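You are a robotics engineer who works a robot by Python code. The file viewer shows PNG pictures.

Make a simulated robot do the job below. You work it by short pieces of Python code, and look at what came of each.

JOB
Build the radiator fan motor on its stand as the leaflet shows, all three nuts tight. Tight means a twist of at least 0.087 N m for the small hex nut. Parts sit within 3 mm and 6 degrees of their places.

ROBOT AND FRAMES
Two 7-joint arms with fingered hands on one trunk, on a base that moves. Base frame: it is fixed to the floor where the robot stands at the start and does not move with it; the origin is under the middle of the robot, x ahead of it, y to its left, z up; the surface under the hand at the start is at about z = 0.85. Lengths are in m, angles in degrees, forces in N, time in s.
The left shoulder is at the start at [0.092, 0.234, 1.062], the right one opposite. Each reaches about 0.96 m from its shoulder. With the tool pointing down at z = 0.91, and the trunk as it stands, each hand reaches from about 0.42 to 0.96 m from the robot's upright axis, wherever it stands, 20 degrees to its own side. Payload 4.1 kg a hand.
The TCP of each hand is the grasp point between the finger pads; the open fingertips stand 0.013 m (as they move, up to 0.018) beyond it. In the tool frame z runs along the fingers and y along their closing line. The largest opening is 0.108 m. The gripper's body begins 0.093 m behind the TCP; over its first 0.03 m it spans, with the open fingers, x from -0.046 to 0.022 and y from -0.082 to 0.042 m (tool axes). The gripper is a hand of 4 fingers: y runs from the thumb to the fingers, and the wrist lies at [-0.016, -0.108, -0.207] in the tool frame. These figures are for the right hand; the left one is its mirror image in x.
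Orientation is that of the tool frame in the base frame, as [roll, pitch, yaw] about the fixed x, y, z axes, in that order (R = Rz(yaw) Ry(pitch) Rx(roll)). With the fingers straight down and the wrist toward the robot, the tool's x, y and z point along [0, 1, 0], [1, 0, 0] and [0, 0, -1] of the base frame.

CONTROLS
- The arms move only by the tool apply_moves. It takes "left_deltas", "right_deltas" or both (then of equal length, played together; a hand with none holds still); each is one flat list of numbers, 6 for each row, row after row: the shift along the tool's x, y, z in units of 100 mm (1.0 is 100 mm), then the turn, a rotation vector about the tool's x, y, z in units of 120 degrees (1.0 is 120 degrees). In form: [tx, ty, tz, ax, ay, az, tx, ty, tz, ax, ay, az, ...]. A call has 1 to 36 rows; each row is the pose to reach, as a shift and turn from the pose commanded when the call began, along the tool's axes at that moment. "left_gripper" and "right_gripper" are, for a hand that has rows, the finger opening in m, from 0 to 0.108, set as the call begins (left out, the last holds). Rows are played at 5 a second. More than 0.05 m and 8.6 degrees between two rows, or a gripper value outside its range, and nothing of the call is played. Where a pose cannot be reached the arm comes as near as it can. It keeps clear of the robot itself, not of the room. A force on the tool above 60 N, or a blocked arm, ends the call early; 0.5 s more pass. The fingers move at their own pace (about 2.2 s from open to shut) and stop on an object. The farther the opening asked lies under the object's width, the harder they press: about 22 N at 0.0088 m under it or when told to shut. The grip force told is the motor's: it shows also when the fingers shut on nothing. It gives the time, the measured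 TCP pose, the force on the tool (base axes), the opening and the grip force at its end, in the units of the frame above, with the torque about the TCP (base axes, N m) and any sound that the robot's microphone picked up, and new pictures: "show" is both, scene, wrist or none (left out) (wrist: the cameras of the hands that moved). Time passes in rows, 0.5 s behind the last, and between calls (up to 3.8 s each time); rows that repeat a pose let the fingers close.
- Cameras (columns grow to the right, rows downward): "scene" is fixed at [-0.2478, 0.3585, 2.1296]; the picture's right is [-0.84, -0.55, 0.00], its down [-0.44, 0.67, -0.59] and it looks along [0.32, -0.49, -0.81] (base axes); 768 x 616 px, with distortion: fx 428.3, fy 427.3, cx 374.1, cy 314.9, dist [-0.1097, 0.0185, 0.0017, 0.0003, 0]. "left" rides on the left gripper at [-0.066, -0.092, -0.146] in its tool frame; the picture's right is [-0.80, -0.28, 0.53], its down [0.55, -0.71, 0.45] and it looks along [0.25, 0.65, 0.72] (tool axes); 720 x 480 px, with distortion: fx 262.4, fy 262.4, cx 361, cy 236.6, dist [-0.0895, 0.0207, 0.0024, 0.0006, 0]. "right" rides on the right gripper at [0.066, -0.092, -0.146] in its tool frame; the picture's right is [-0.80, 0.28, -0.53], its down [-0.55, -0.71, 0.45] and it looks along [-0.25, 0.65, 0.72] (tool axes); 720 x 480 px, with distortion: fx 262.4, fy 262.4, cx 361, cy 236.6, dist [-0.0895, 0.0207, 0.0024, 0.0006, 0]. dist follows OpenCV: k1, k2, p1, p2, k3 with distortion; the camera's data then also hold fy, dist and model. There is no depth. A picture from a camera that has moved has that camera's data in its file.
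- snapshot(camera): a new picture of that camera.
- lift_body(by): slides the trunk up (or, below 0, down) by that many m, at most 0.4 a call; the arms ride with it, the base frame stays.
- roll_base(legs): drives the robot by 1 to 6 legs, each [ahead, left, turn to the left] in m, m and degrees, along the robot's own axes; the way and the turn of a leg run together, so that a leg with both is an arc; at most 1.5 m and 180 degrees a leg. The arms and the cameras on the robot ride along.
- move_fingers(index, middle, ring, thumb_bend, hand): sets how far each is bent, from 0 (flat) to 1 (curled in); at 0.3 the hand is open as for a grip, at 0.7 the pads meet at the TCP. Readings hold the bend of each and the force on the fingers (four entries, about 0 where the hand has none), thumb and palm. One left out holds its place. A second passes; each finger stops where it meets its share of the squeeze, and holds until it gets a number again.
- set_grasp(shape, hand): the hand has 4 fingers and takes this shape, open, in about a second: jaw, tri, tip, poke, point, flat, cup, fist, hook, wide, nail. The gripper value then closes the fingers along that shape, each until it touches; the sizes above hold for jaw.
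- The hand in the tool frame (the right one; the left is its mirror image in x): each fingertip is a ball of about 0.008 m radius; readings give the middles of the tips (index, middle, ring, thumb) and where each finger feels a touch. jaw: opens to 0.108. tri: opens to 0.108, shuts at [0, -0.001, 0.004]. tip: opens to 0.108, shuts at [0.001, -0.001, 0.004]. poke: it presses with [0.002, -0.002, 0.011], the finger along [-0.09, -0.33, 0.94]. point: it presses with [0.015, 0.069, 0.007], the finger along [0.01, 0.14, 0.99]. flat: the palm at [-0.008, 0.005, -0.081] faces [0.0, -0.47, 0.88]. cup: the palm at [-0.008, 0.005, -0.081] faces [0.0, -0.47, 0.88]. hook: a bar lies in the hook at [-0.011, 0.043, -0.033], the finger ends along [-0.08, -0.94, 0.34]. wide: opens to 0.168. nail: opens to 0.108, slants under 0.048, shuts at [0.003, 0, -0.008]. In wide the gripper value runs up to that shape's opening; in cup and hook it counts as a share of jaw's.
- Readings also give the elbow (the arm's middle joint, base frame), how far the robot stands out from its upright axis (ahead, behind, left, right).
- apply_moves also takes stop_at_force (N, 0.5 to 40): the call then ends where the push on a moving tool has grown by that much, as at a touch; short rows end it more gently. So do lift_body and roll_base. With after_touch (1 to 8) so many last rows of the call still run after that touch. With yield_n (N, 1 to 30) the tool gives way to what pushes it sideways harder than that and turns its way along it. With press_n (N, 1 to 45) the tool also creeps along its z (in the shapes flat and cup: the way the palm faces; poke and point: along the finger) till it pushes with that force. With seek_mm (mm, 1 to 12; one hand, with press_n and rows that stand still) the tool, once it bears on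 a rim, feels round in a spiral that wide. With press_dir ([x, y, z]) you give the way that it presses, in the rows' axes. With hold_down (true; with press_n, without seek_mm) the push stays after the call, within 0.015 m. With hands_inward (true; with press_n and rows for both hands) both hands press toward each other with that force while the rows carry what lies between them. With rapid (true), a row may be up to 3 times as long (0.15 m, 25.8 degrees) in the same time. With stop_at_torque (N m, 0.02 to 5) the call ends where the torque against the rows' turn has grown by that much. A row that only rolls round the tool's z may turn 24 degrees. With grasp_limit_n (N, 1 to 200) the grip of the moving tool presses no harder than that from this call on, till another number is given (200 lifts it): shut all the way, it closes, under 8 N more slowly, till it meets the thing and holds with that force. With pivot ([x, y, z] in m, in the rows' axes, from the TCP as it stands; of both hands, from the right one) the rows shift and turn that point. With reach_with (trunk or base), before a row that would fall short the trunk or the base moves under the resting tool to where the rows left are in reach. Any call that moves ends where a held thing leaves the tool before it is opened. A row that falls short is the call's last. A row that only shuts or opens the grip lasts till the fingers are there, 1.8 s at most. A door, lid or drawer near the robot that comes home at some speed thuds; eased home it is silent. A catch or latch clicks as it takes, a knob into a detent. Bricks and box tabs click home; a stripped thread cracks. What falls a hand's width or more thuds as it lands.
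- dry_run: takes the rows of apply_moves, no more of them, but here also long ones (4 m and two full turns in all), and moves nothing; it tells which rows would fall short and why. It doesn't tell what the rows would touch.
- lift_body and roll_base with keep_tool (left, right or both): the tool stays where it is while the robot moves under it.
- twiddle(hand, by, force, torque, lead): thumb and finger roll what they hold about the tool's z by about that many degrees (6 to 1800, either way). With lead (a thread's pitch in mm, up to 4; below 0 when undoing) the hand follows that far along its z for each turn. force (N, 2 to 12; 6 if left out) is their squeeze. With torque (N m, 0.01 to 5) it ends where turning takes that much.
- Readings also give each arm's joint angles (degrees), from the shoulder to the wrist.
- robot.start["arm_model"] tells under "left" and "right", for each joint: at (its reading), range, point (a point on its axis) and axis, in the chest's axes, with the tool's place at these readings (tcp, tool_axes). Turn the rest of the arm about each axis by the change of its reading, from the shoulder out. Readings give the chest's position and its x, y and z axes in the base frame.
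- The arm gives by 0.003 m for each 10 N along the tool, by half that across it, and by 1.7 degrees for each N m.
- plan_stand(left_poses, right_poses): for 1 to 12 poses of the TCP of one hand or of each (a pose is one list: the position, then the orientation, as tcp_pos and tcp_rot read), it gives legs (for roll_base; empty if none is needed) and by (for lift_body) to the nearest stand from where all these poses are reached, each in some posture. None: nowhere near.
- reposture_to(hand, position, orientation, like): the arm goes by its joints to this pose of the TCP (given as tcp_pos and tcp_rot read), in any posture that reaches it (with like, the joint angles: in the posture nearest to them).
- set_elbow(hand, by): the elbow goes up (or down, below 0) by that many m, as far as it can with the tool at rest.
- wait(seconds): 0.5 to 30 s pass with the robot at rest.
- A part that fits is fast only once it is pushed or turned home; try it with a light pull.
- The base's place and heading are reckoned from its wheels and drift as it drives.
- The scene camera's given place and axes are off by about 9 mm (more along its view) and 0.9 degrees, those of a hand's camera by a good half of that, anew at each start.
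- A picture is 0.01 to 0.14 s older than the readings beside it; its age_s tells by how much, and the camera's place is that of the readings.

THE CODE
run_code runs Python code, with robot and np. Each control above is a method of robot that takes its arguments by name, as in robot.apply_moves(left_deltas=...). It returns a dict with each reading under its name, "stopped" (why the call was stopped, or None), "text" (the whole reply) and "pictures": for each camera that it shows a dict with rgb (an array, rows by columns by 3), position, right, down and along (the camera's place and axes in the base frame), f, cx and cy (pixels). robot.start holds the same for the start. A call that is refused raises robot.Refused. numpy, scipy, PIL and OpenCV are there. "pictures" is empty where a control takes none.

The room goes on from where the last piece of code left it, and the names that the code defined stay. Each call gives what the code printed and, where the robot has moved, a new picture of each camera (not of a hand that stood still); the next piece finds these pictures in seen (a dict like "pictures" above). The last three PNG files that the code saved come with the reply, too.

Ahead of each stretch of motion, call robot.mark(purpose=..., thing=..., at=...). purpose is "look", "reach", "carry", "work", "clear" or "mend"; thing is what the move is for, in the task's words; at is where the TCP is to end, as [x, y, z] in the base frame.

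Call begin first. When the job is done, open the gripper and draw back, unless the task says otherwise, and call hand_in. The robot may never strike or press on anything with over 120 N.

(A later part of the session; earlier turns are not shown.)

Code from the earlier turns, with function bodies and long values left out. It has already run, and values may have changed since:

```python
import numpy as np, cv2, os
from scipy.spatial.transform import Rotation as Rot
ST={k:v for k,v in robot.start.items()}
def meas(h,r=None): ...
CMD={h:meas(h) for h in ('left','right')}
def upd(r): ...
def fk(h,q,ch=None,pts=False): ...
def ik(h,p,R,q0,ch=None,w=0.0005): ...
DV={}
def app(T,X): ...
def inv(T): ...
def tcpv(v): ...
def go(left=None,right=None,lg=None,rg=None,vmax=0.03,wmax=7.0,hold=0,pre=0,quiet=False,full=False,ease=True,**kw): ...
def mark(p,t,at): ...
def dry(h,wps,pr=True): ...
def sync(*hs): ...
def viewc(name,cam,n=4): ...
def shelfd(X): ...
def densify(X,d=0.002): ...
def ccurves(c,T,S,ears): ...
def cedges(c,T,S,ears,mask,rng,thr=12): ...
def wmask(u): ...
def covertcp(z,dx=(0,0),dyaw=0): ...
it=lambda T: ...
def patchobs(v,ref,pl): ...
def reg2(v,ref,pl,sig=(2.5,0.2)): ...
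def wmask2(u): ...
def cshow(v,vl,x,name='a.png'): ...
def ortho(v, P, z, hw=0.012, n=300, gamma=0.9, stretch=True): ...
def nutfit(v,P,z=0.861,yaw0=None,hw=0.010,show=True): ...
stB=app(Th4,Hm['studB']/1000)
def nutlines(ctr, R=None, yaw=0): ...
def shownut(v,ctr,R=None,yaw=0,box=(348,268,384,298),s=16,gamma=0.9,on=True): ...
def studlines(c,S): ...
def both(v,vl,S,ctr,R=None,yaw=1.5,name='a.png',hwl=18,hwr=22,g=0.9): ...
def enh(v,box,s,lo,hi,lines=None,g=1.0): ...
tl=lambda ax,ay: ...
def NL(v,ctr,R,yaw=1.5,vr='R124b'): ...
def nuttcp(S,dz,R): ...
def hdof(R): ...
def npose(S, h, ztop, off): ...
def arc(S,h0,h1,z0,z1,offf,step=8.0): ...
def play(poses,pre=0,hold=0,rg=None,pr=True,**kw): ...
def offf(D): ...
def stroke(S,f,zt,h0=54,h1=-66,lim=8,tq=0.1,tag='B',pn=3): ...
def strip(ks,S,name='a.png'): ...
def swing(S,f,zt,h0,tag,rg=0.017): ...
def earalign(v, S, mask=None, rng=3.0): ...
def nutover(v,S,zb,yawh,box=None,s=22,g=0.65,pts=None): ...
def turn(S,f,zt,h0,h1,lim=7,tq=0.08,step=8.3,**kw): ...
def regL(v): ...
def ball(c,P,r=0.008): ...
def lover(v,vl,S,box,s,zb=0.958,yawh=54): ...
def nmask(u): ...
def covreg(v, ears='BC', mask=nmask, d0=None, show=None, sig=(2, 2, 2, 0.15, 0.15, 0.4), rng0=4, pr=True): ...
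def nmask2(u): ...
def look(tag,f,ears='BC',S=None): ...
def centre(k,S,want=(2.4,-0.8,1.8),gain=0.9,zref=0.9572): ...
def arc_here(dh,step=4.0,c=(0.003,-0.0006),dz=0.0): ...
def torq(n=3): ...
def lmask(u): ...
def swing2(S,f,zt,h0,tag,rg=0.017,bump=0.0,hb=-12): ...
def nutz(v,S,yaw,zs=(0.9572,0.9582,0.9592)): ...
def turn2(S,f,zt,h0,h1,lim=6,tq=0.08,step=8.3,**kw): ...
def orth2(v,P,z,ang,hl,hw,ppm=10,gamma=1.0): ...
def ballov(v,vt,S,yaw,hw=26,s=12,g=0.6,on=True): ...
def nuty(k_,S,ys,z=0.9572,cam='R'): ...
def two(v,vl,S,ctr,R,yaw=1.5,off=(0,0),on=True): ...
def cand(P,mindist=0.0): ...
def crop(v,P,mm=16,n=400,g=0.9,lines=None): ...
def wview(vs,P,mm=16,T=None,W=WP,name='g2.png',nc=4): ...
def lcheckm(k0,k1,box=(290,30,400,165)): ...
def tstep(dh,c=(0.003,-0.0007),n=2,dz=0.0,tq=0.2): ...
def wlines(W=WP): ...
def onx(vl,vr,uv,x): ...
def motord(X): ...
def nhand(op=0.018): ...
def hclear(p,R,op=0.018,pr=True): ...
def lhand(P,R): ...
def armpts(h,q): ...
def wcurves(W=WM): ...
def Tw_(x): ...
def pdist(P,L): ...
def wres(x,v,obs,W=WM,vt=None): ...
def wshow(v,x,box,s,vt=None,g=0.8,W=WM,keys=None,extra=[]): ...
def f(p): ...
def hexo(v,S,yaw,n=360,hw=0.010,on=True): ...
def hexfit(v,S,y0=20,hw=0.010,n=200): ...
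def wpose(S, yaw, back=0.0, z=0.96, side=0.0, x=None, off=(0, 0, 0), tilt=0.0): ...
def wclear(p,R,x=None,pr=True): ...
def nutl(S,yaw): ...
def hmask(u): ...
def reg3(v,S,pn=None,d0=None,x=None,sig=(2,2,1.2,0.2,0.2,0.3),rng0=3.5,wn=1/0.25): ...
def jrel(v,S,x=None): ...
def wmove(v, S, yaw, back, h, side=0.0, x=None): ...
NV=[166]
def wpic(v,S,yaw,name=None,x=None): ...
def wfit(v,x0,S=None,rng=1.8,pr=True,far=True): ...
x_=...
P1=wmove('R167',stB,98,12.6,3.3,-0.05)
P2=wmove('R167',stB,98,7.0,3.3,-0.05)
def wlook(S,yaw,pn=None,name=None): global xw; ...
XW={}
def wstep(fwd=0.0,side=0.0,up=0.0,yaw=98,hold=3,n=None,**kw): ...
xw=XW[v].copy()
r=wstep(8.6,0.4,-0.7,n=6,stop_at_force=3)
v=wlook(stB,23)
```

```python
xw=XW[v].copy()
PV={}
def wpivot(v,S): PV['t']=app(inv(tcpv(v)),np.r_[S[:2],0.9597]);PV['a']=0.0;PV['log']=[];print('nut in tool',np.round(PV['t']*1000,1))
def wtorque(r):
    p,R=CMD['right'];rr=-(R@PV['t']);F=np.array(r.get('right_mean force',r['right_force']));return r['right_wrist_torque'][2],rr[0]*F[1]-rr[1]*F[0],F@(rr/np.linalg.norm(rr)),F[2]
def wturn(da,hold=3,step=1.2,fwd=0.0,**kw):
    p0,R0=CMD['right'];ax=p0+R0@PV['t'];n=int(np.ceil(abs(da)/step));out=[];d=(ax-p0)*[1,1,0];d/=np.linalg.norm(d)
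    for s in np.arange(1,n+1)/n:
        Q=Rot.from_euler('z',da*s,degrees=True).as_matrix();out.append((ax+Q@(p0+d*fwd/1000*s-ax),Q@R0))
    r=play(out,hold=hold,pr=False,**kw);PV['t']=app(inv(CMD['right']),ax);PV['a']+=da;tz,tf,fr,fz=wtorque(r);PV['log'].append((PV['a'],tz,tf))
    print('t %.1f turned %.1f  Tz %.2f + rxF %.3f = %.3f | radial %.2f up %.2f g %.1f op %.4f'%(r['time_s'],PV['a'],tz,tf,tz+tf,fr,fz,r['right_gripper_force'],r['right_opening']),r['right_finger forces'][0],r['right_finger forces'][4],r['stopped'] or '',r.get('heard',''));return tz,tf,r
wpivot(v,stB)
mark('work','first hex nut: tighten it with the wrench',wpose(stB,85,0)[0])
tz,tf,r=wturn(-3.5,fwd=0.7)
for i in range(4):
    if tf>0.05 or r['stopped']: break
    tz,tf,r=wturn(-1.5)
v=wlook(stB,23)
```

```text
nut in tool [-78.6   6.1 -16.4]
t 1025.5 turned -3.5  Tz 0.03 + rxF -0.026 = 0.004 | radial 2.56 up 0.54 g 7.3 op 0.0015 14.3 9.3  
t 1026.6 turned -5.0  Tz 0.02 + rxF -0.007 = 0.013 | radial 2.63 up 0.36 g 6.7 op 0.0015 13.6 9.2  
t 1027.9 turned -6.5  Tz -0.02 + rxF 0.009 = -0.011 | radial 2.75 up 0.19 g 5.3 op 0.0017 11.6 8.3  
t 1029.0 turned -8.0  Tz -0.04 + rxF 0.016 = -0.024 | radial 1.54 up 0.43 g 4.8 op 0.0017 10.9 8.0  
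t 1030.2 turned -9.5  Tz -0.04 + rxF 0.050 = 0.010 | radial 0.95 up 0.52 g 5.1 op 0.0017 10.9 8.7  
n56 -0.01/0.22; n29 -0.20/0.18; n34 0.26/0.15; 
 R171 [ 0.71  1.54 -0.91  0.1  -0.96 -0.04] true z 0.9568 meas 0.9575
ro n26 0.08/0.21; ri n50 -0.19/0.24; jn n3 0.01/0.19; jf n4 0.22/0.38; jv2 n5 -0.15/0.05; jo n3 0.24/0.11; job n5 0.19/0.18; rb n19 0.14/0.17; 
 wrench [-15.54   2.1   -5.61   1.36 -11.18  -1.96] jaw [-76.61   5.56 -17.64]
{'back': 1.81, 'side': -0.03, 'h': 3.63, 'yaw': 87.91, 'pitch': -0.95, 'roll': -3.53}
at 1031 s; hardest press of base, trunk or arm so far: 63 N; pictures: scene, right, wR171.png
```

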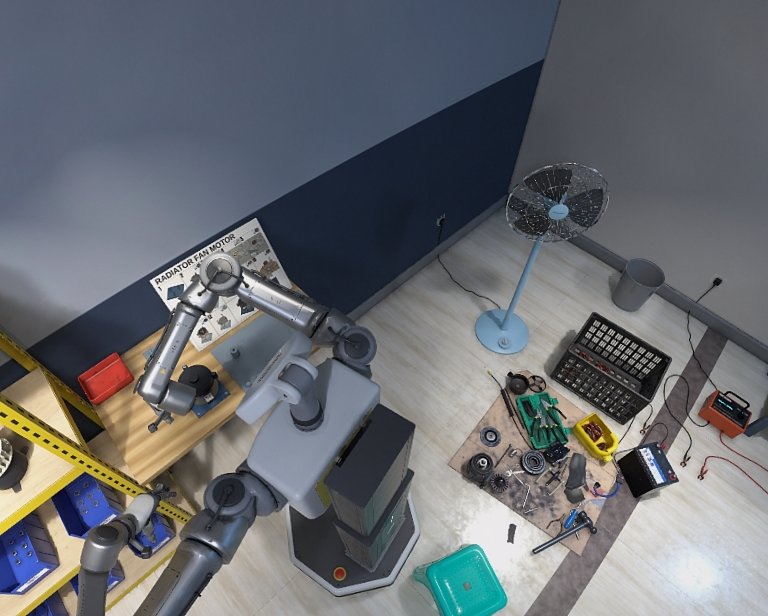

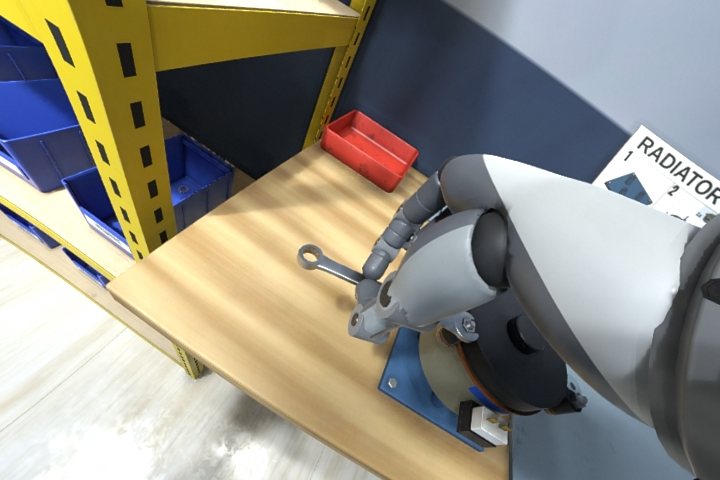

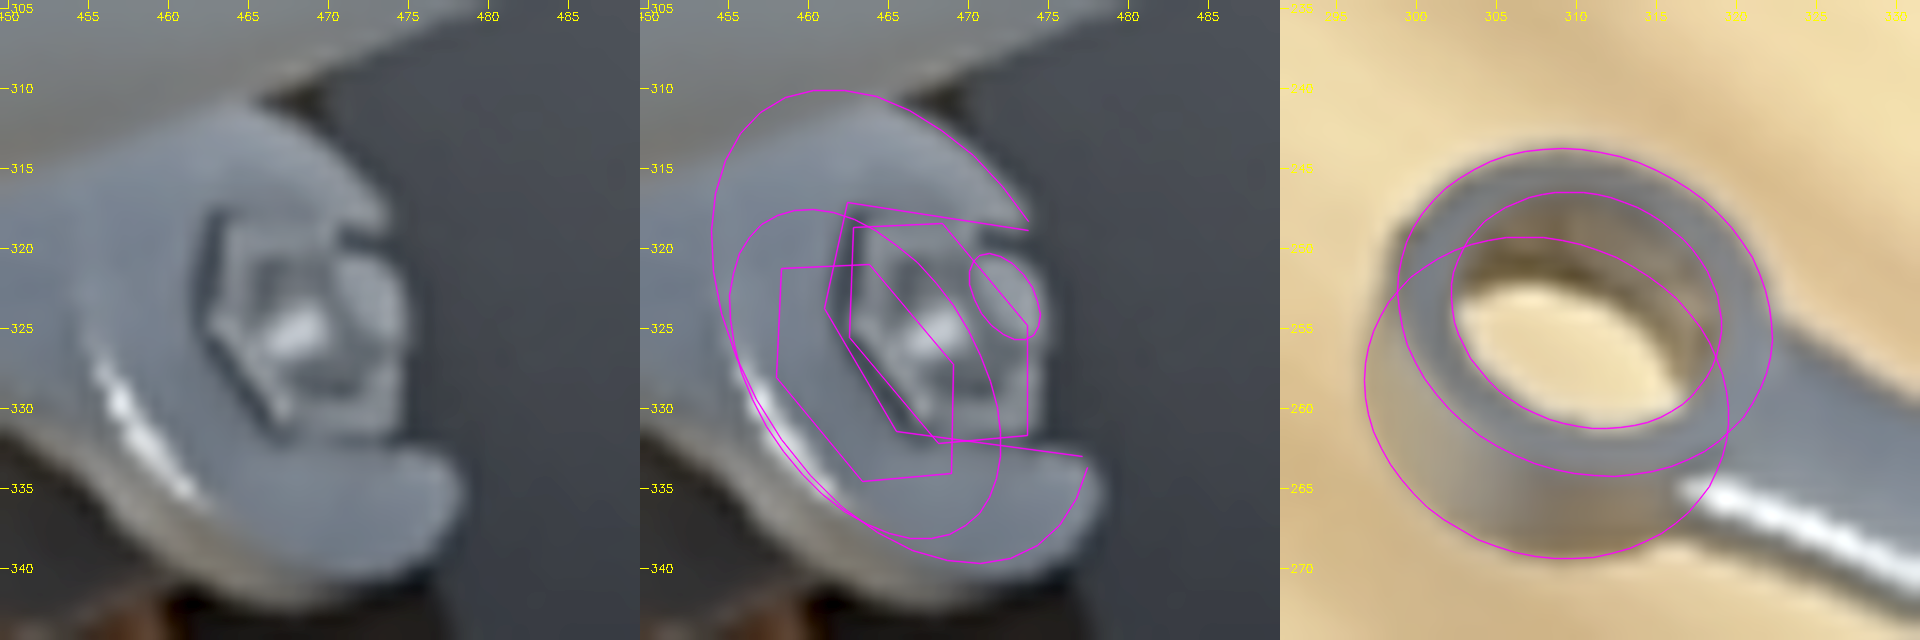

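```python
for i in range(6):
    tz,tf,r=wturn(-2.0 if tz+tf<0.05 else -1.0)
    if tz+tf>0.11 or tf>0.16 or r['stopped']: break
xw=XW[v].copy();v=wlook(stB,23+PV['a']+4)
```

```text
t 1031.6 turned -11.5  Tz -0.02 + rxF 0.007 = -0.013 | radial 3.19 up 0.20 g 6.9 op 0.0017 11.7 9.3  
t 1032.9 turned -13.5  Tz 0.02 + rxF 0.024 = 0.044 | radial 2.73 up 0.34 g 6.6 op 0.0018 13.5 9.0  
t 1034.2 turned -15.5  Tz 0.04 + rxF -0.009 = 0.031 | radial 2.50 up 0.42 g 8.0 op 0.0014 14.4 9.8  
t 1035.5 turned -17.5  Tz 0.01 + rxF -0.018 = -0.008 | radial 3.88 up 0.20 g 8.0 op 0.0014 15.8 9.9  
t 1037.2 turned -19.5  Tz 0.03 + rxF 0.006 = 0.036 | radial 0.96 up 0.48 g 5.5 op 0.0018 15.9 9.0  
t 1038.3 turned -21.5  Tz 0.01 + rxF 0.026 = 0.036 | radial 0.37 up 0.29 g 4.9 op 0.0019 13.3 8.8  
n34 0.02/0.20; n30 -0.25/0.20; n34 0.30/0.12; 
 R172 [ 0.43  0.83 -1.05  0.07 -1.01 -0.08] true z 0.9567 meas 0.9577
ro n27 0.14/0.23; ri n54 -0.19/0.28; jn n3 0.21/0.09; jf n3 0.14/0.05; jo n3 0.05/0.05; job n6 0.34/0.28; rb n19 0.13/0.10; 
 wrench [-15.33   2.04  -5.78   1.66 -11.39  -2.29] jaw [-76.34   5.89 -18.01]
{'back': 1.26, 'side': -0.16, 'h': 3.69, 'yaw': 76.22, 'pitch': -1.0, 'roll': -3.26}
at 1038 s; hardest press of base, trunk or arm so far: 63 N; pictures: scene, right, wR172.png
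```

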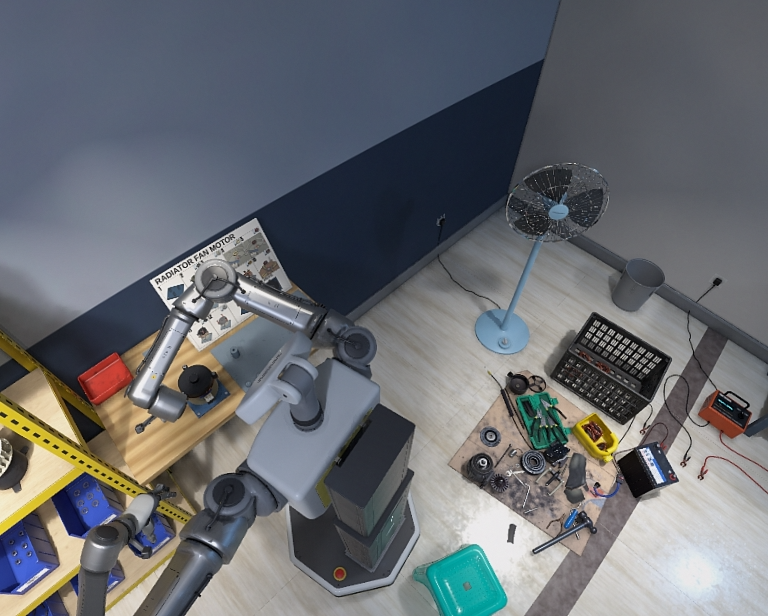

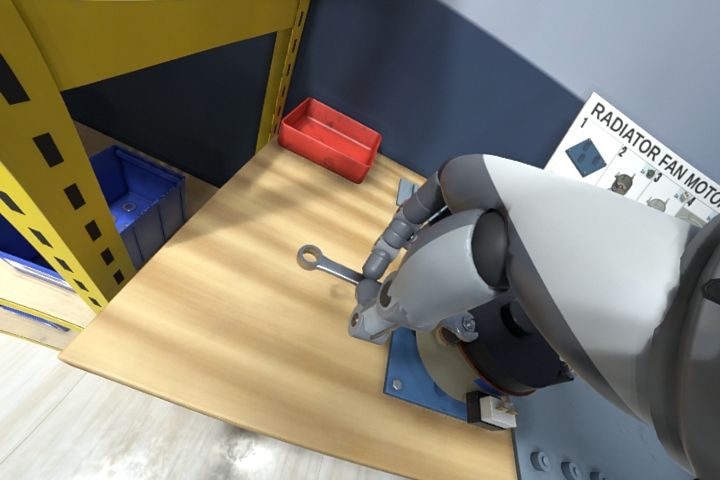

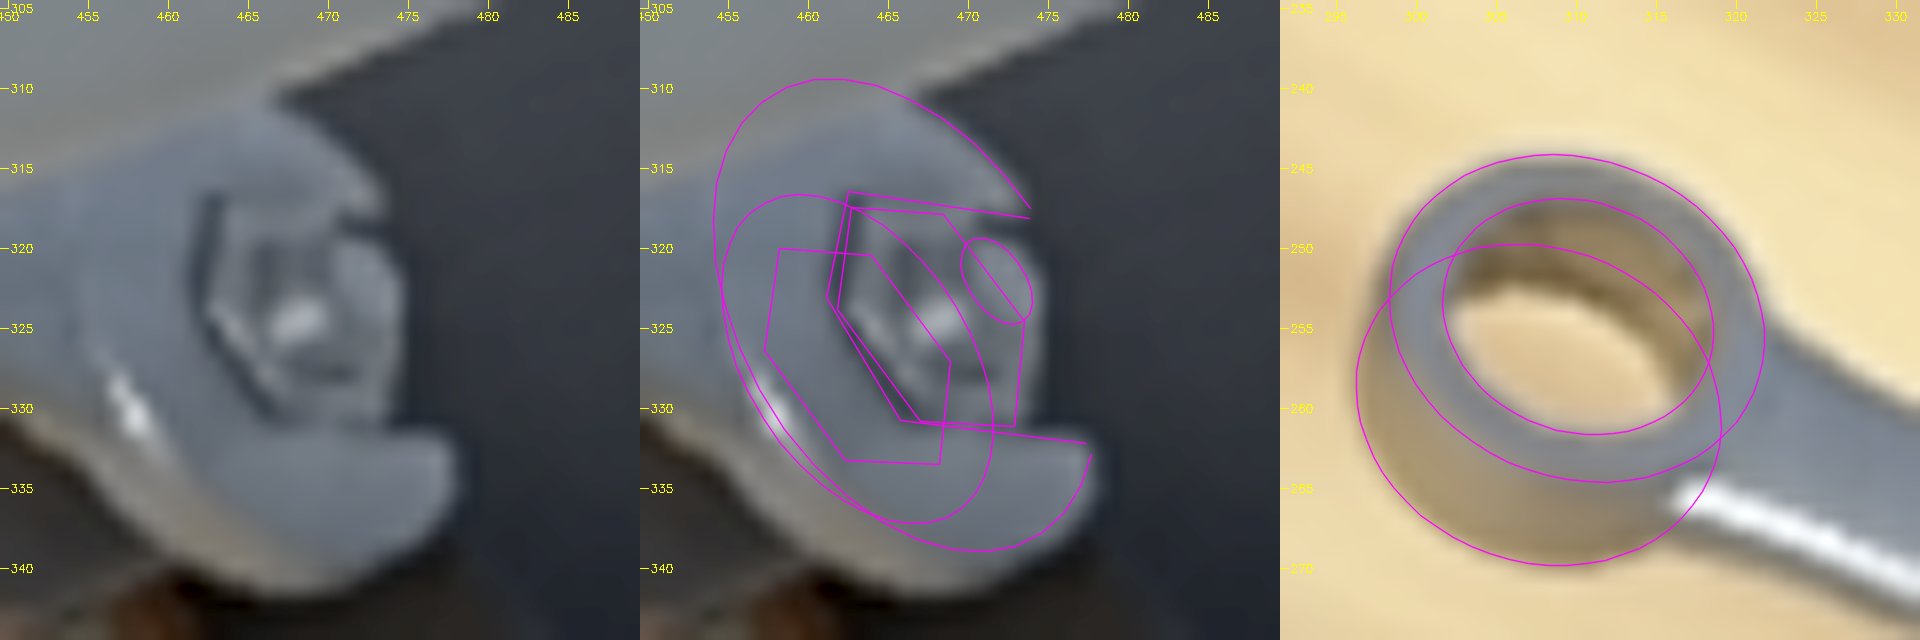

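```python
import inspect
p0,R0=CMD['right'];ax=p0+R0@PV['t'];print(ax,stB)
for da in range(0,-65,-5):
    Q=Rot.from_euler('z',da,degrees=True).as_matrix();p=ax+Q@(p0-ax);R=Q@R0
    print(da,np.round(p,4),'hand:',hclear(p,R,0.012,pr=False)[1],'| wrench:',wclear(p,R))
```

```text
[0.5425 0.2072 0.9604] [0.5431 0.208  0.9664]
0 [0.5589 0.2853 0.9578] hand: studB 40.3 earB 44.1 can 49.1 | wrench: can 2.6 earB 2.9 zmin 0.9557
-5 [0.5657 0.2835 0.9578] hand: studB 40.2 earB 44.1 can 47.4 | wrench: can 2.6 earB 2.9 zmin 0.9557
-10 [0.5722 0.2812 0.9578] hand: studB 40.2 earB 44.1 can 45.7 | wrench: can 2.6 earB 2.9 zmin 0.9557
-15 [0.5786 0.2784 0.9578] hand: studB 40.2 can 43.9 earB 44.1 | wrench: can 2.6 earB 2.9 zmin 0.9557
-20 [0.5846 0.2749 0.9578] hand: studB 40.2 can 42.1 earB 44.2 | wrench: can 2.6 earB 2.9 zmin 0.9557
-25 [0.5904 0.271  0.9578] hand: can 40.2 studB 40.3 earB 44.2 | wrench: can 2.6 earB 2.9 zmin 0.9557
-30 [0.5958 0.2666 0.9578] hand: can 38.4 studB 40.3 earB 44.2 | wrench: can 2.6 earB 2.9 zmin 0.9557
-35 [0.6007 0.2617 0.9578] hand: can 36.5 studB 40.3 earB 44.2 | wrench: can 2.6 earB 2.8 zmin 0.9557
-40 [0.6053 0.2565 0.9578] hand: can 34.7 studB 40.3 earB 44.3 | wrench: can 2.6 earB 2.8 zmin 0.9557
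-45 [0.6093 0.2508 0.9578] hand: can 33.1 studB 40.4 earB 44.3 | wrench: can 2.6 earB 2.8 zmin 0.9557
-50 [0.6129 0.2448 0.9578] hand: can 31.6 studB 40.4 earB 44.3 | wrench: can 2.6 earB 2.7 zmin 0.9557
-55 [0.6159 0.2385 0.9578] hand: can 30.3 studB 40.4 earB 44.4 | wrench: can 2.5 earB 2.7 zmin 0.9557
-60 [0.6183 0.232  0.9578] hand: can 29.3 studB 40.5 boss 44.4 | wrench: can 2.5 earB 2.7 zmin 0.9557
at 1038 s; hardest press of base, trunk or arm so far: 63 N; pictures: none, as the robot has not moved
```

```python
p0,R0=CMD['right'];ax=p0+R0@PV['t'];Q=Rot.from_euler('z',-30,degrees=True).as_matrix()
print(dry('right',[(ax+Rot.from_euler('z',d,degrees=True).as_matrix()@(p0-ax),Rot.from_euler('z',d,degrees=True).as_matrix()@R0) for d in (-10,-20,-30,-40,-50)],pr=False)[:400])
mark('work','tighten nut B with the wrench',ax+Q@(p0-ax))
for i in range(5):
    tz,tf,r=wturn(-4,fwd=-0.15 if i<3 else 0,stop_at_force=2.5)
    if tz+tf>0.07 or r['stopped']: break
```

```text
every row is in reach
t 1039.9 turned -25.5  Tz 0.00 + rxF 0.012 = 0.012 | radial -0.35 up 0.41 g 5.0 op 0.0019 14.0 7.6  
t 1041.5 turned -29.5  Tz -0.02 + rxF 0.056 = 0.036 | radial -0.58 up 0.18 g 5.8 op 0.0010 12.1 9.1  
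t 1043.1 turned -33.5  Tz -0.01 + rxF 0.042 = 0.032 | radial -0.91 up -0.03 g 5.9 op 0.0009 10.0 8.1  
t 1044.7 turned -37.5  Tz -0.01 + rxF 0.031 = 0.021 | radial 1.19 up 0.46 g 7.8 op 0.0013 11.9 9.3  
t 1046.3 turned -41.5  Tz 0.06 + rxF 0.050 = 0.110 | radial 1.83 up 0.78 g 7.0 op 0.0013 12.7 10.1
at 1046 s; hardest press of base, trunk or arm so far: 63 N; pictures: scene, right
```

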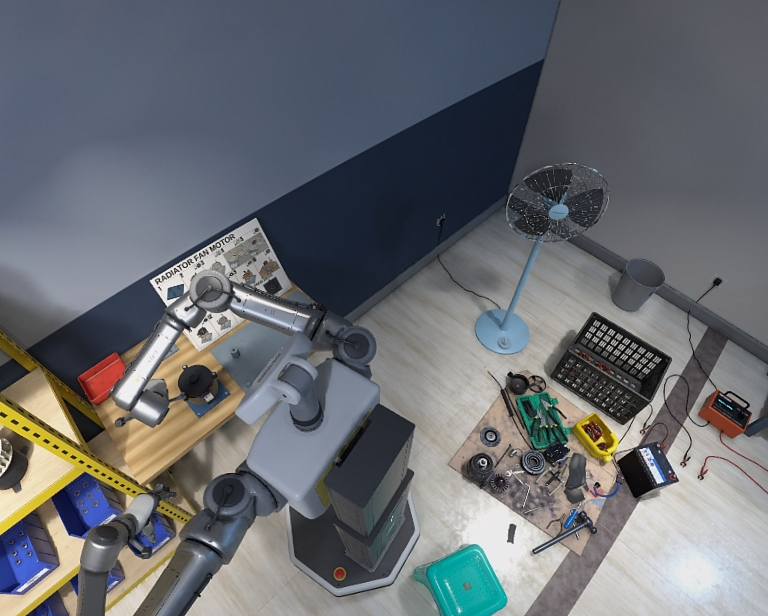

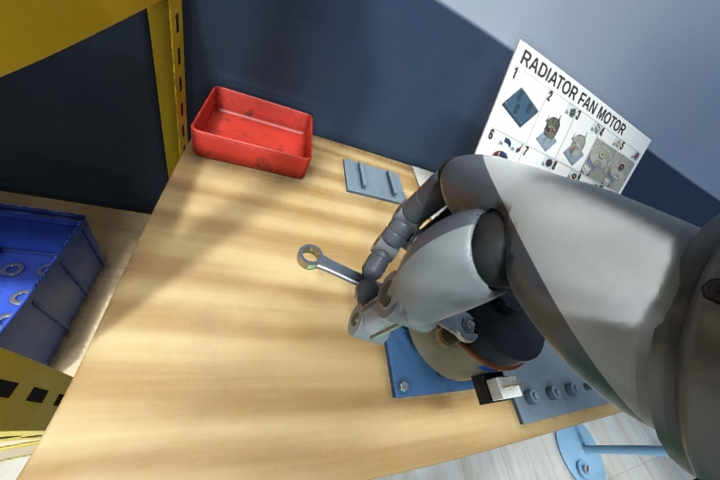

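```python
v=wlook(stB,5-20+60)
print(np.round(XW[v],1))
print(hexfit(v,stB))
```

```text
n46 -0.01/0.09; n12 0.05/0.20; n10 0.23/0.24; 
 R173 [ 0.72  0.6  -0.22 -0.03 -1.03 -0.03] true z 0.9575 meas 0.9571
ro n27 0.14/0.18; ri n56 -0.13/0.21; jn n5 0.05/0.26; job n6 0.12/0.19; rb n19 0.13/0.15; 
 wrench [-15.36   1.77  -5.67   2.89 -11.09  -1.61] jaw [-76.48   5.01 -17.55]
{'back': 1.71, 'side': -0.47, 'h': 3.64, 'yaw': 55.73, 'pitch': -0.41, 'roll': -1.89}
[-15.4   1.8  -5.7   2.9 -11.1  -1.6]
(42.9, 0.47)
at 1046 s; hardest press of base, trunk or arm so far: 63 N; pictures: wR173.png
```

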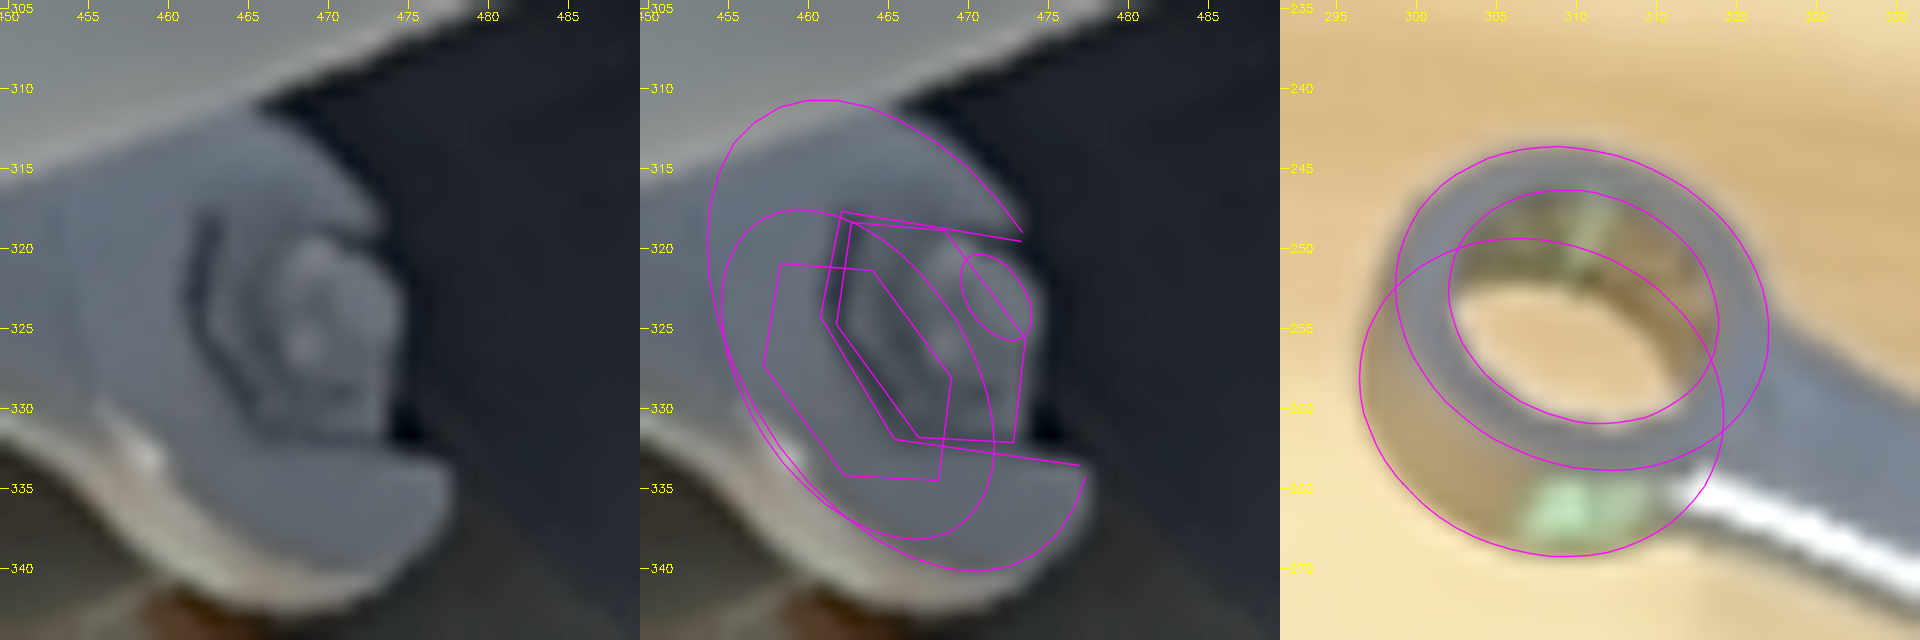

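```python
for i in range(5):
    tz,tf,r=wturn(-2,step=1.0,hold=4,stop_at_force=2.5)
    if tz+tf>0.12 or r['stopped']: break
```

```text
t 1048.0 turned -43.5  Tz 0.02 + rxF -0.018 = 0.002 | radial 0.52 up 0.10 g 4.9 op 0.0014 19.5 9.6  
t 1049.4 turned -45.5  Tz 0.00 + rxF 0.029 = 0.029 | radial -0.27 up 0.16 g 5.1 op 0.0013 18.8 8.0  
t 1051.0 turned -47.5  Tz -0.01 + rxF 0.012 = 0.002 | radial -1.45 up 0.27 g 5.4 op 0.0013 12.2 8.7  
t 1052.4 turned -49.5  Tz -0.01 + rxF 0.028 = 0.018 | radial -0.86 up 0.39 g 5.4 op 0.0011 11.9 9.0  
t 1053.9 turned -51.5  Tz 0.01 + rxF 0.062 = 0.072 | radial 0.00 up -0.04 g 5.3 op 0.0011 12.7 7.9
at 1054 s; hardest press of base, trunk or arm so far: 63 N; pictures: scene, right
```

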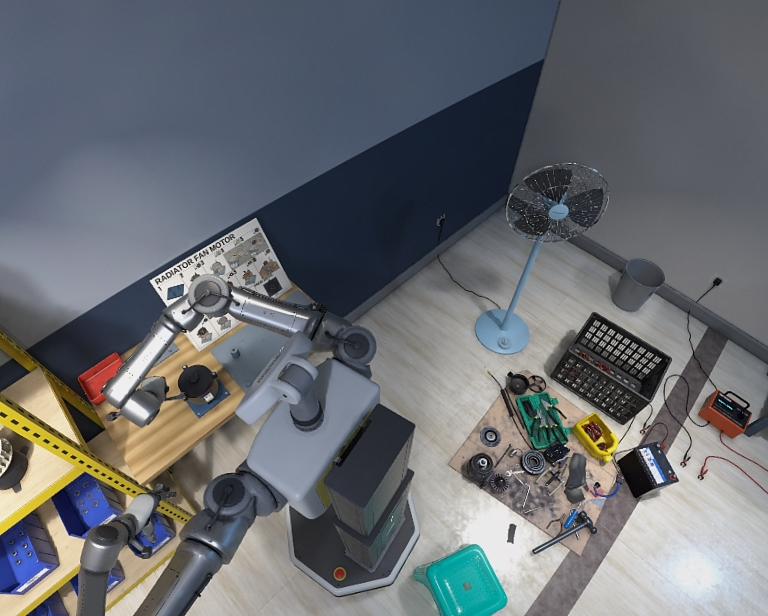

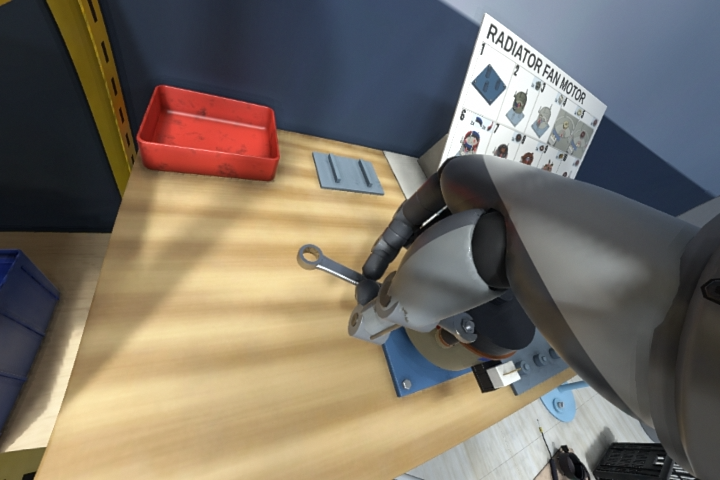

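```python
p0,R0=CMD['right'];ax=p0+R0@PV['t']
def sw(d): 
    Q=Rot.from_euler('z',d,degrees=True).as_matrix();return ax+Q@(p0-ax),Q@R0
for da in range(0,-65,-10):
    p,R=sw(da);print(da,np.round(p,4),'hand:',hclear(p,R,0.012,pr=False)[1],'| wrench:',wclear(p,R))
print(dry('right',[sw(d) for d in (-10,-20,-30,-40,-50,-60)],pr=False)[:900])
print(ST['right_joints'] if 'right_joints' in ST else [k for k in ST.keys()])
print(robot.start['arm_model']['right'])
```

```text
0 [0.5961 0.2669 0.9578] hand: can 38.6 studB 40.6 earB 44.5 | wrench: can 2.6 earB 2.7 zmin 0.9557
-10 [0.6056 0.2567 0.9578] hand: can 35.0 studB 40.7 earB 44.6 | wrench: can 2.6 earB 2.6 zmin 0.9557
-20 [0.6133 0.245  0.9578] hand: can 31.7 studB 40.7 earB 44.6 | wrench: can 2.6 earB 2.6 zmin 0.9557
-30 [0.6188 0.2322 0.9578] hand: can 29.4 studB 40.8 boss 44.7 | wrench: can 2.5 earB 2.5 zmin 0.9557
-40 [0.6219 0.2186 0.9578] hand: can 22.6 studC 37.5 boss 38.1 | wrench: can 2.4 earB 2.5 zmin 0.9557
-50 [0.6227 0.2046 0.9578] hand: can 14.6 studC 24.7 earC 25.9 | wrench: can 2.3 earB 2.4 zmin 0.9557
-60 [0.621  0.1907 0.9578] hand: can 8.7 studC 13.1 earC 15.2 | wrench: can 1.8 earB 2.4 zmin 0.9557
every row is in reach
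['stopped', 'text', 'time_s', 'left_tcp_pos', 'left_tcp_rot', 'left_force', 'left_wrist_torque', 'left_opening', 'left_gripper_force', 'left_shape', 'left_bend', 'left_finger forces', 'left_fingertips', 'left_joint angles', 'left_elbow', 'right_tcp_pos', 'right_tcp_rot', 'right_force', 'right_wrist_torque', 'right_opening', 'right_gripper_force', 'right_shape', 'right_bend', 'right_finger forces', 'right_fingertips', 'right_joint angles', 'right_elbow', 'trunk travel left (down, up)', 'robot x, y, heading', 'stands out', 'chest position', 'chest axes', 'pictures', 'arm_model', "left joints allow a turn about the tool's z of", 'left_mean force', 'left_touch', 'right_mean force', "right joints allow a turn about the tool's z of", 'stopped in row 10 (left hand)', 'stopped in row 5 (left hand)', 'the left tool went since the first touch', 'heard', 'stopped in row 6 (left hand)', 'right_touch', 'stopped in row 3 (right hand)', 'stopped in row 9 (right hand)', 'stopped in row 6 (right hand)', 'stopped in row 10 (right hand)', 'stopped in row 8 (right hand)', 'stopped in row 14 (right hand)', 'stopped in row 4 (left hand)', 'stopped in row 9 (left hand)', 'stopped in row 5 (right hand)', 'the left forearm leant on something, up to 68 N', 'hardest press of base, trunk or arm so far', 'stops so far', 'stopped in row 11 (left hand)', 'the left forearm leant on something, up to 45 N', 'stopped in row 7 (right hand)', 'fingers rolled', 'strokes']
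{'at': [85.76, 67.46, -41.02, 89.67, -103.98, 96.09, -142.34], 'range': [[-66.0, 170.0], [-23.0, 147.0], [-147.0, 147.0], [2.0, 144.0], [-164.0, 164.0], [-115.0, 115.0], [-172.0, 172.0]], 'point': [[0.0655, -0.1656, 0.0006], [0.0871, -0.2333, 0.0199], [0.1603, -0.3192, 0.0412], [0.3484, -0.5006, 0.1084], [0.4276, -0.4601, 0.1736], [0.5218, -0.2721, 0.2757], [0.5552, -0.2721, 0.232]], 'axis': [[-0.0013, -0.9553, 0.2956], [-0.0698, -0.2948, -0.953], [0.6366, -0.7487, 0.1849], [-0.5336, -0.2546, 0.8065], [0.5604, 0.6078, 0.5626], [-0.4857, 0.7914, -0.3712], [0.6076, 0.0004, -0.7942]], 'slides': [False, False, False, False, False, False, False], 'tcp': [0.6315, -0.2558, 0.0695], 'tool_axes': [[-0.0006, 1.0, 0.0], [1.0, 0.0006, 0.0073], [0.0073, 0.0001, -1.0]]}
at 1054 s; hardest press of base, trunk or arm so far: 63 N; pictures: scene
```

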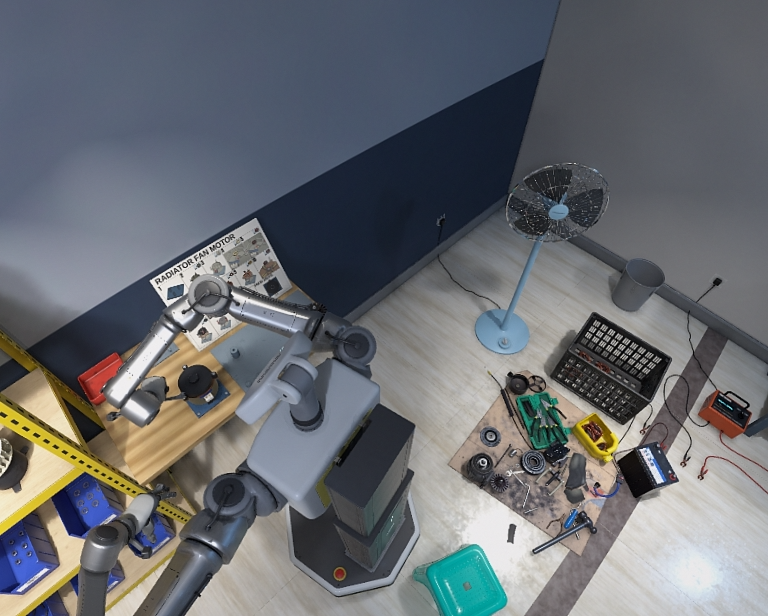

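```python
q=np.array(ST['right_joint angles']);print(q,ST['right_elbow'])
for d in range(0,-55,-10):
    p,R=sw(d);q,e=ik('right',p,R,q);X,r_=armpts('right',q);P,RR,J,A=fk('right',q,pts=True)
    print(d,np.round(q),round(e,2),'shelf %.3f'%(shelfd(X)-r_).min(),'wrist',np.round(J[5],3),'elbow',np.round(J[3],3),'zmin arm %.3f'%(X[:12,2]-r_[:12]).min())
```

```text
[ 112.4    9.3  -94.3   77.8 -101.2   92.6  -41.3] [0.4654, 0.0075, 1.2854]
0 [ 112.    9.  -94.   77. -101.   92.  -42.] 0.0 shelf 0.102 wrist [0.474 0.318 1.151] elbow [0.464 0.014 1.285] zmin arm 1.060
-10 [111.   7. -95.  72. -98.  97. -38.] 0.0 shelf 0.100 wrist [0.494 0.328 1.151] elbow [0.464 0.022 1.276] zmin arm 1.060
-20 [110.   6. -95.  66. -96. 101. -34.] 0.0 shelf 0.098 wrist [0.516 0.334 1.151] elbow [0.464 0.028 1.266] zmin arm 1.060
-30 [109.   5. -96.  61. -93. 105. -29.] 0.0 shelf 0.089 wrist [0.538 0.337 1.151] elbow [0.465 0.031 1.256] zmin arm 1.060
-40 [108.   5. -96.  56. -90. 109. -25.] 0.0 shelf 0.086 wrist [0.561 0.336 1.151] elbow [0.467 0.032 1.246] zmin arm 1.060
-50 [106.   4. -96.  52. -87. 112. -19.] 0.0 shelf 0.086 wrist [0.583 0.331 1.151] elbow [0.469 0.031 1.237] zmin arm 1.060
at 1054 s; hardest press of base, trunk or arm so far: 63 N; pictures: none, as the robot has not moved
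```

```python
mark('work','tighten nut B with the wrench',sw(-35)[0])
prev=0.07
for i in range(9):
    tz,tf,r=wturn(-4,hold=3,stop_at_force=2.0)
    if tz+tf>0.125 or (tz+tf+prev)/2>0.09 or r['stopped']: break
    prev=tz+tf
```

```text
t 1055.5 turned -55.5  Tz 0.04 + rxF 0.030 = 0.070 | radial 0.04 up -0.08 g 5.1 op 0.0011 11.9 7.9  
t 1057.4 turned -59.5  Tz 0.03 + rxF -0.014 = 0.016 | radial -0.57 up 0.66 g 5.4 op 0.0013 15.6 9.5  
t 1059.0 turned -63.5  Tz -0.02 + rxF 0.017 = -0.003 | radial -1.16 up 0.17 g 5.2 op 0.0020 15.1 7.9  
t 1060.4 turned -67.5  Tz 0.07 + rxF 0.054 = 0.124 | radial 0.42 up 0.60 g 4.9 op 0.0018 15.4 7.7 stopped in row 4 (right hand): the force on the tool changed by as much as was asked; the commanded pose now lies on the row's line, as far along as the tool got
at 1060 s; hardest press of base, trunk or arm so far: 63 N; pictures: scene, right
```

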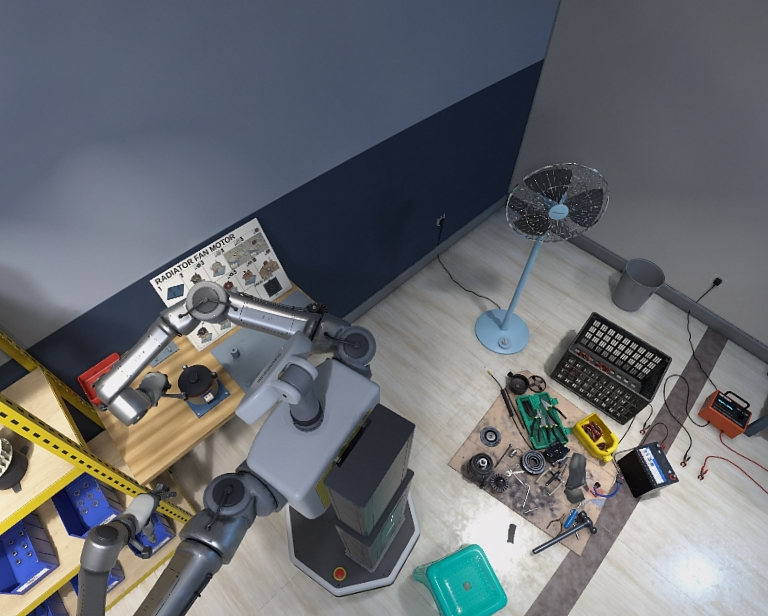

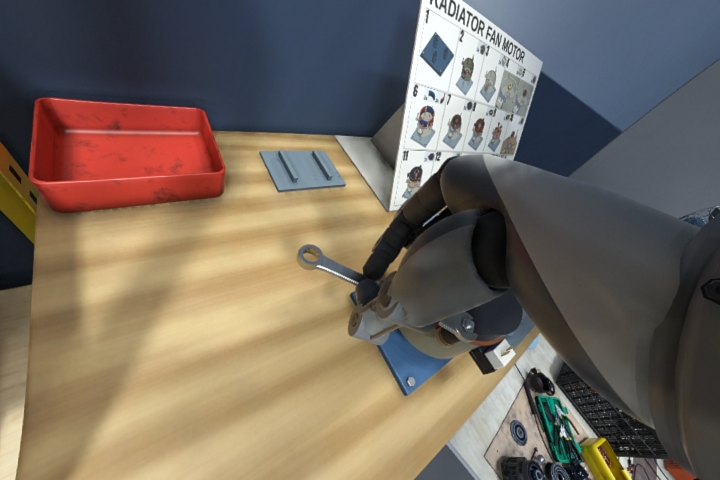

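```python
r=upd(robot.wait(seconds=2));print(wtorque(r),r['right_wrist_torque'],r.get('right_mean force'),r['right_force'])
print((meas('right')[0]-CMD['right'][0])*1000,hdof(CMD['right'][1]),hdof(meas('right')[1]))
v=wlook(stB,20)
print(hexfit(v,stB))
```

```text
(0.05, np.float64(-0.021565014821412397), np.float64(0.8886979130172595), np.float64(0.35)) [-0.04, 0.0, 0.05] [0.9, 0.27, 0.35] [1.0, -0.1, 0.1]
[ 1.5375 -0.25   -0.0125] -61.01000294264528 -60.888802680636715
n45 0.01/0.15; 
 R174 [ 0.1  -0.49  0.21 -0.04 -0.99 -0.04] true z 0.9580 meas 0.9578
ro n26 0.11/0.17; ri n58 -0.20/0.21; jn n4 0.06/0.11; jo n3 0.05/0.10; job n5 0.07/0.10; rb n19 0.14/0.14; 
 wrench [-15.53   1.96  -5.54   2.57 -10.8   -2.07] jaw [-76.68   5.66 -17.11]
{'back': 0.31, 'side': 0.36, 'h': 3.28, 'yaw': 31.21, 'pitch': 0.16, 'roll': -1.93}
(16.5, 0.23)
at 1062 s; hardest press of base, trunk or arm so far: 63 N; pictures: scene, wR174.png
```

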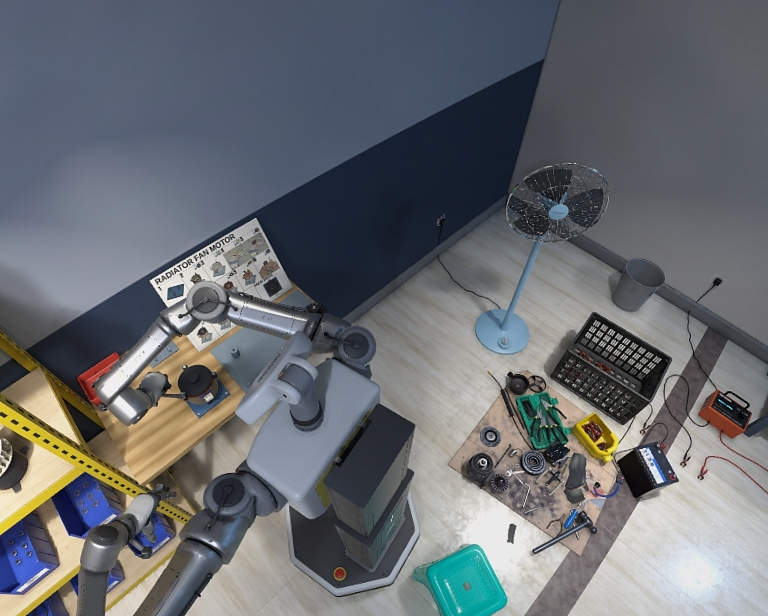

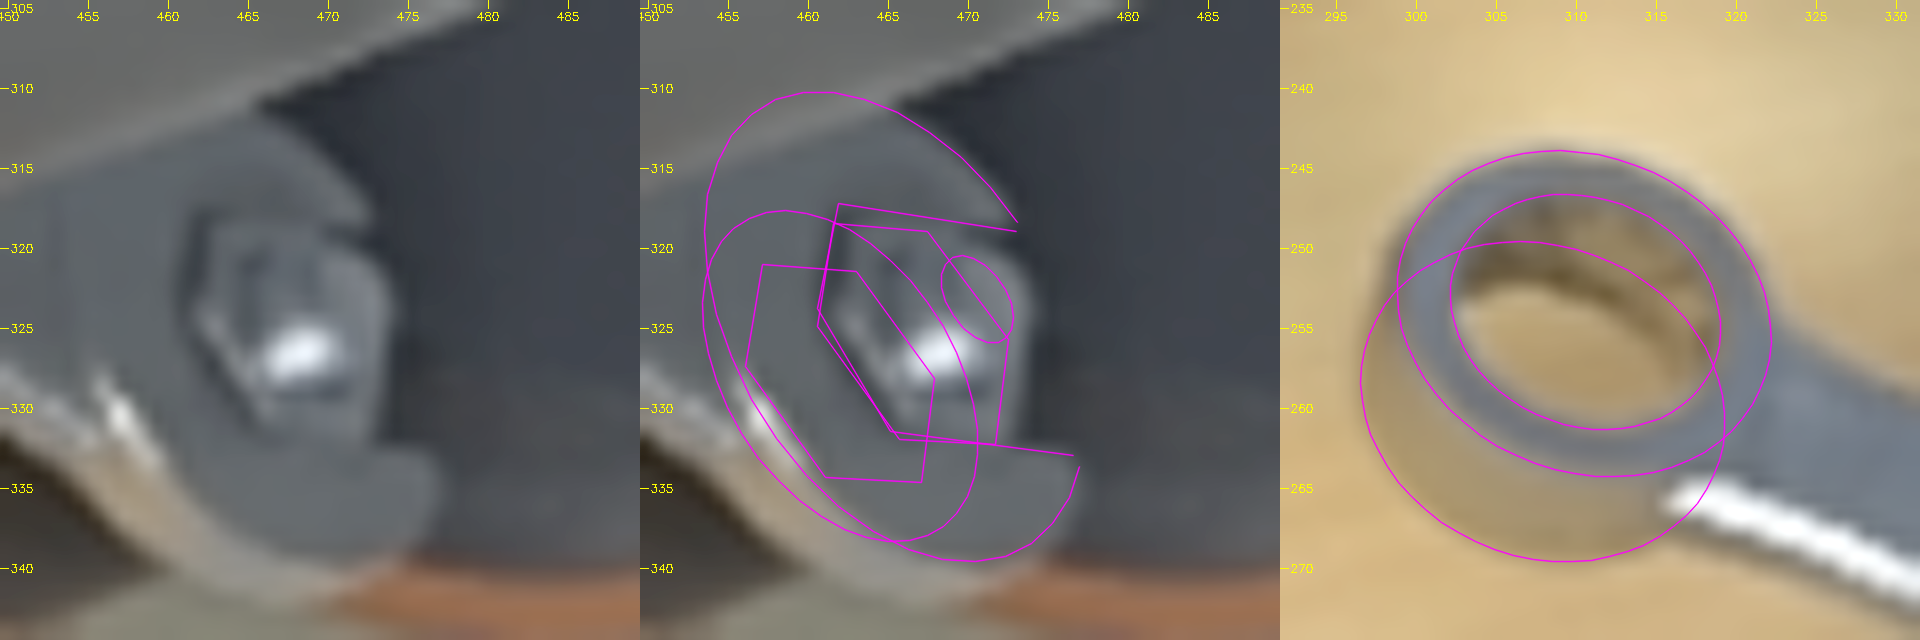

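```python
print(PV['t'])
p0,R0=CMD['right'];ax=p0+R0@PV['t'];print(ax)
mark('work','tighten nut B with the wrench',sw(-22)[0])
prev=0.03
for i in range(4):
    tz,tf,r=wturn(-5.5,hold=3,fwd=-0.2 if i==0 else 0,stop_at_force=3.0)
    if tz+tf>0.125 or (tz+tf+prev)/2>0.09 or r['stopped']: break
    prev=tz+tf
print(ST['right_joint angles'])
```

```text
[-0.0783  0.0062 -0.0164]
[0.5425 0.2072 0.9604]
t 1064.2 turned -73.0  Tz 0.03 + rxF -0.035 = -0.005 | radial -0.71 up -0.57 g 5.0 op 0.0018 13.3 7.0  
t 1066.2 turned -78.5  Tz 0.03 + rxF 0.019 = 0.049 | radial 0.84 up 0.43 g 5.1 op 0.0021 12.0 8.7  
t 1068.0 turned -84.0  Tz -0.04 + rxF 0.091 = 0.051 | radial 0.44 up 0.55 g 9.6 op 0.0007 17.5 13.0  
t 1069.8 turned -89.5  Tz -0.02 + rxF 0.082 = 0.062 | radial -0.45 up 1.21 g 9.4 op 0.0007 18.2 14.5  
[110.2, 4.7, -98.9, 58.2, -87.0, 105.7, -25.3]
at 1070 s; hardest press of base, trunk or arm so far: 63 N; pictures: scene, right
```

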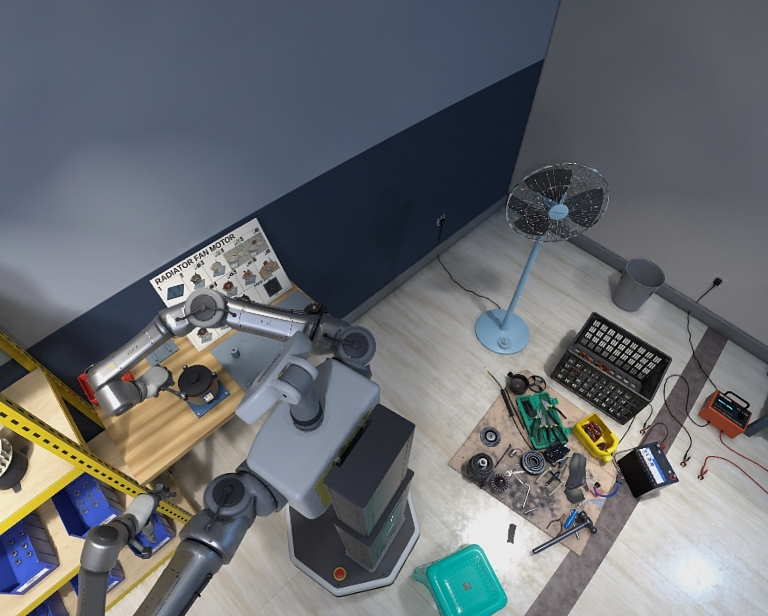

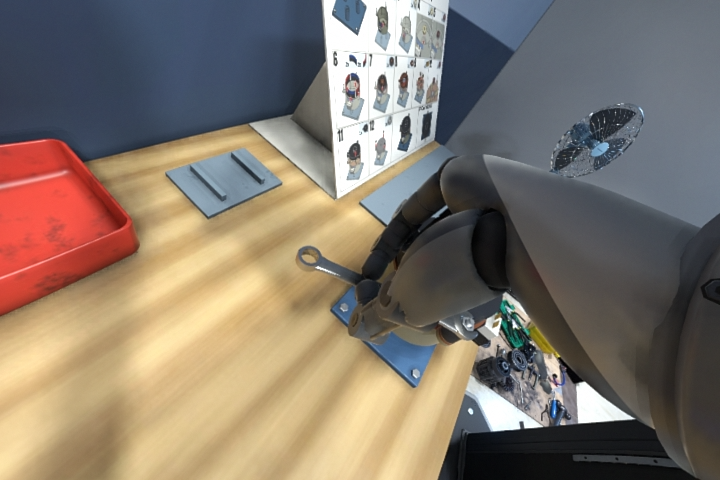

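```python
s=robot.snapshot(camera='right');print([k for k in s.keys()]);print(s['text'][:600])
v=wlook(stB,-2+60)
print(hexfit(v,stB))
print([ (a,round(b+c,3)) for a,b,c in PV['log']])
```

```text
['stopped', 'text', 'taken', 'pictures']
taken
n28 0.04/0.24; 
 R175 [-1.17  0.13  0.18  0.06 -1.05 -0.21] true z 0.9580 meas 0.9572
ro n27 0.17/0.20; ri n51 -0.07/0.29; jn n3 0.01/0.13; jf n4 -0.11/0.27; job n6 -0.00/0.16; rb n19 0.20/0.17; 
 wrench [-15.29   1.69  -5.65   3.24 -11.27  -2.9 ] jaw [-76.28   6.37 -17.66]
{'back': 0.03, 'side': 0.26, 'h': 3.59, 'yaw': 9.91, 'pitch': -0.11, 'roll': -0.9}
(56.5, 0.19)
[(-3.5, np.float64(0.004)), (-5.0, np.float64(0.013)), (-6.5, np.float64(-0.011)), (-8.0, np.float64(-0.024)), (-9.5, np.float64(0.01)), (-11.5, np.float64(-0.013)), (-13.5, np.float64(0.044)), (-15.5, np.float64(0.031)), (-17.5, np.float64(-0.008)), (-19.5, np.float64(0.036)), (-21.5, np.float64(0.036)), (-25.5, np.float64(0.012)), (-29.5, np.float64(0.036)), (-33.5, np.float64(0.032)), (-37.5, np.float64(0.021)), (-41.5, np.float64(0.11)), (-43.5, np.float64(0.002)), (-45.5, np.float64(0.029)), (-47.5, np.float64(0.002)), (-49.5, np.float64(0.018)), (-51.5, np.float64(0.072)), (-55.5, np.float64(0.07)), (-59.5, np.float64(0.016)), (-63.5, np.float64(-0.003)), (-67.5, np.float64(0.124)), (-73.0, np.float64(-0.005)), (-78.5, np.float64(0.049)), (-84.0, np.float64(0.051)), (-89.5, np.float64(0.062))]
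at 1070 s; hardest press of base, trunk or arm so far: 63 N; pictures: wR175.png
```

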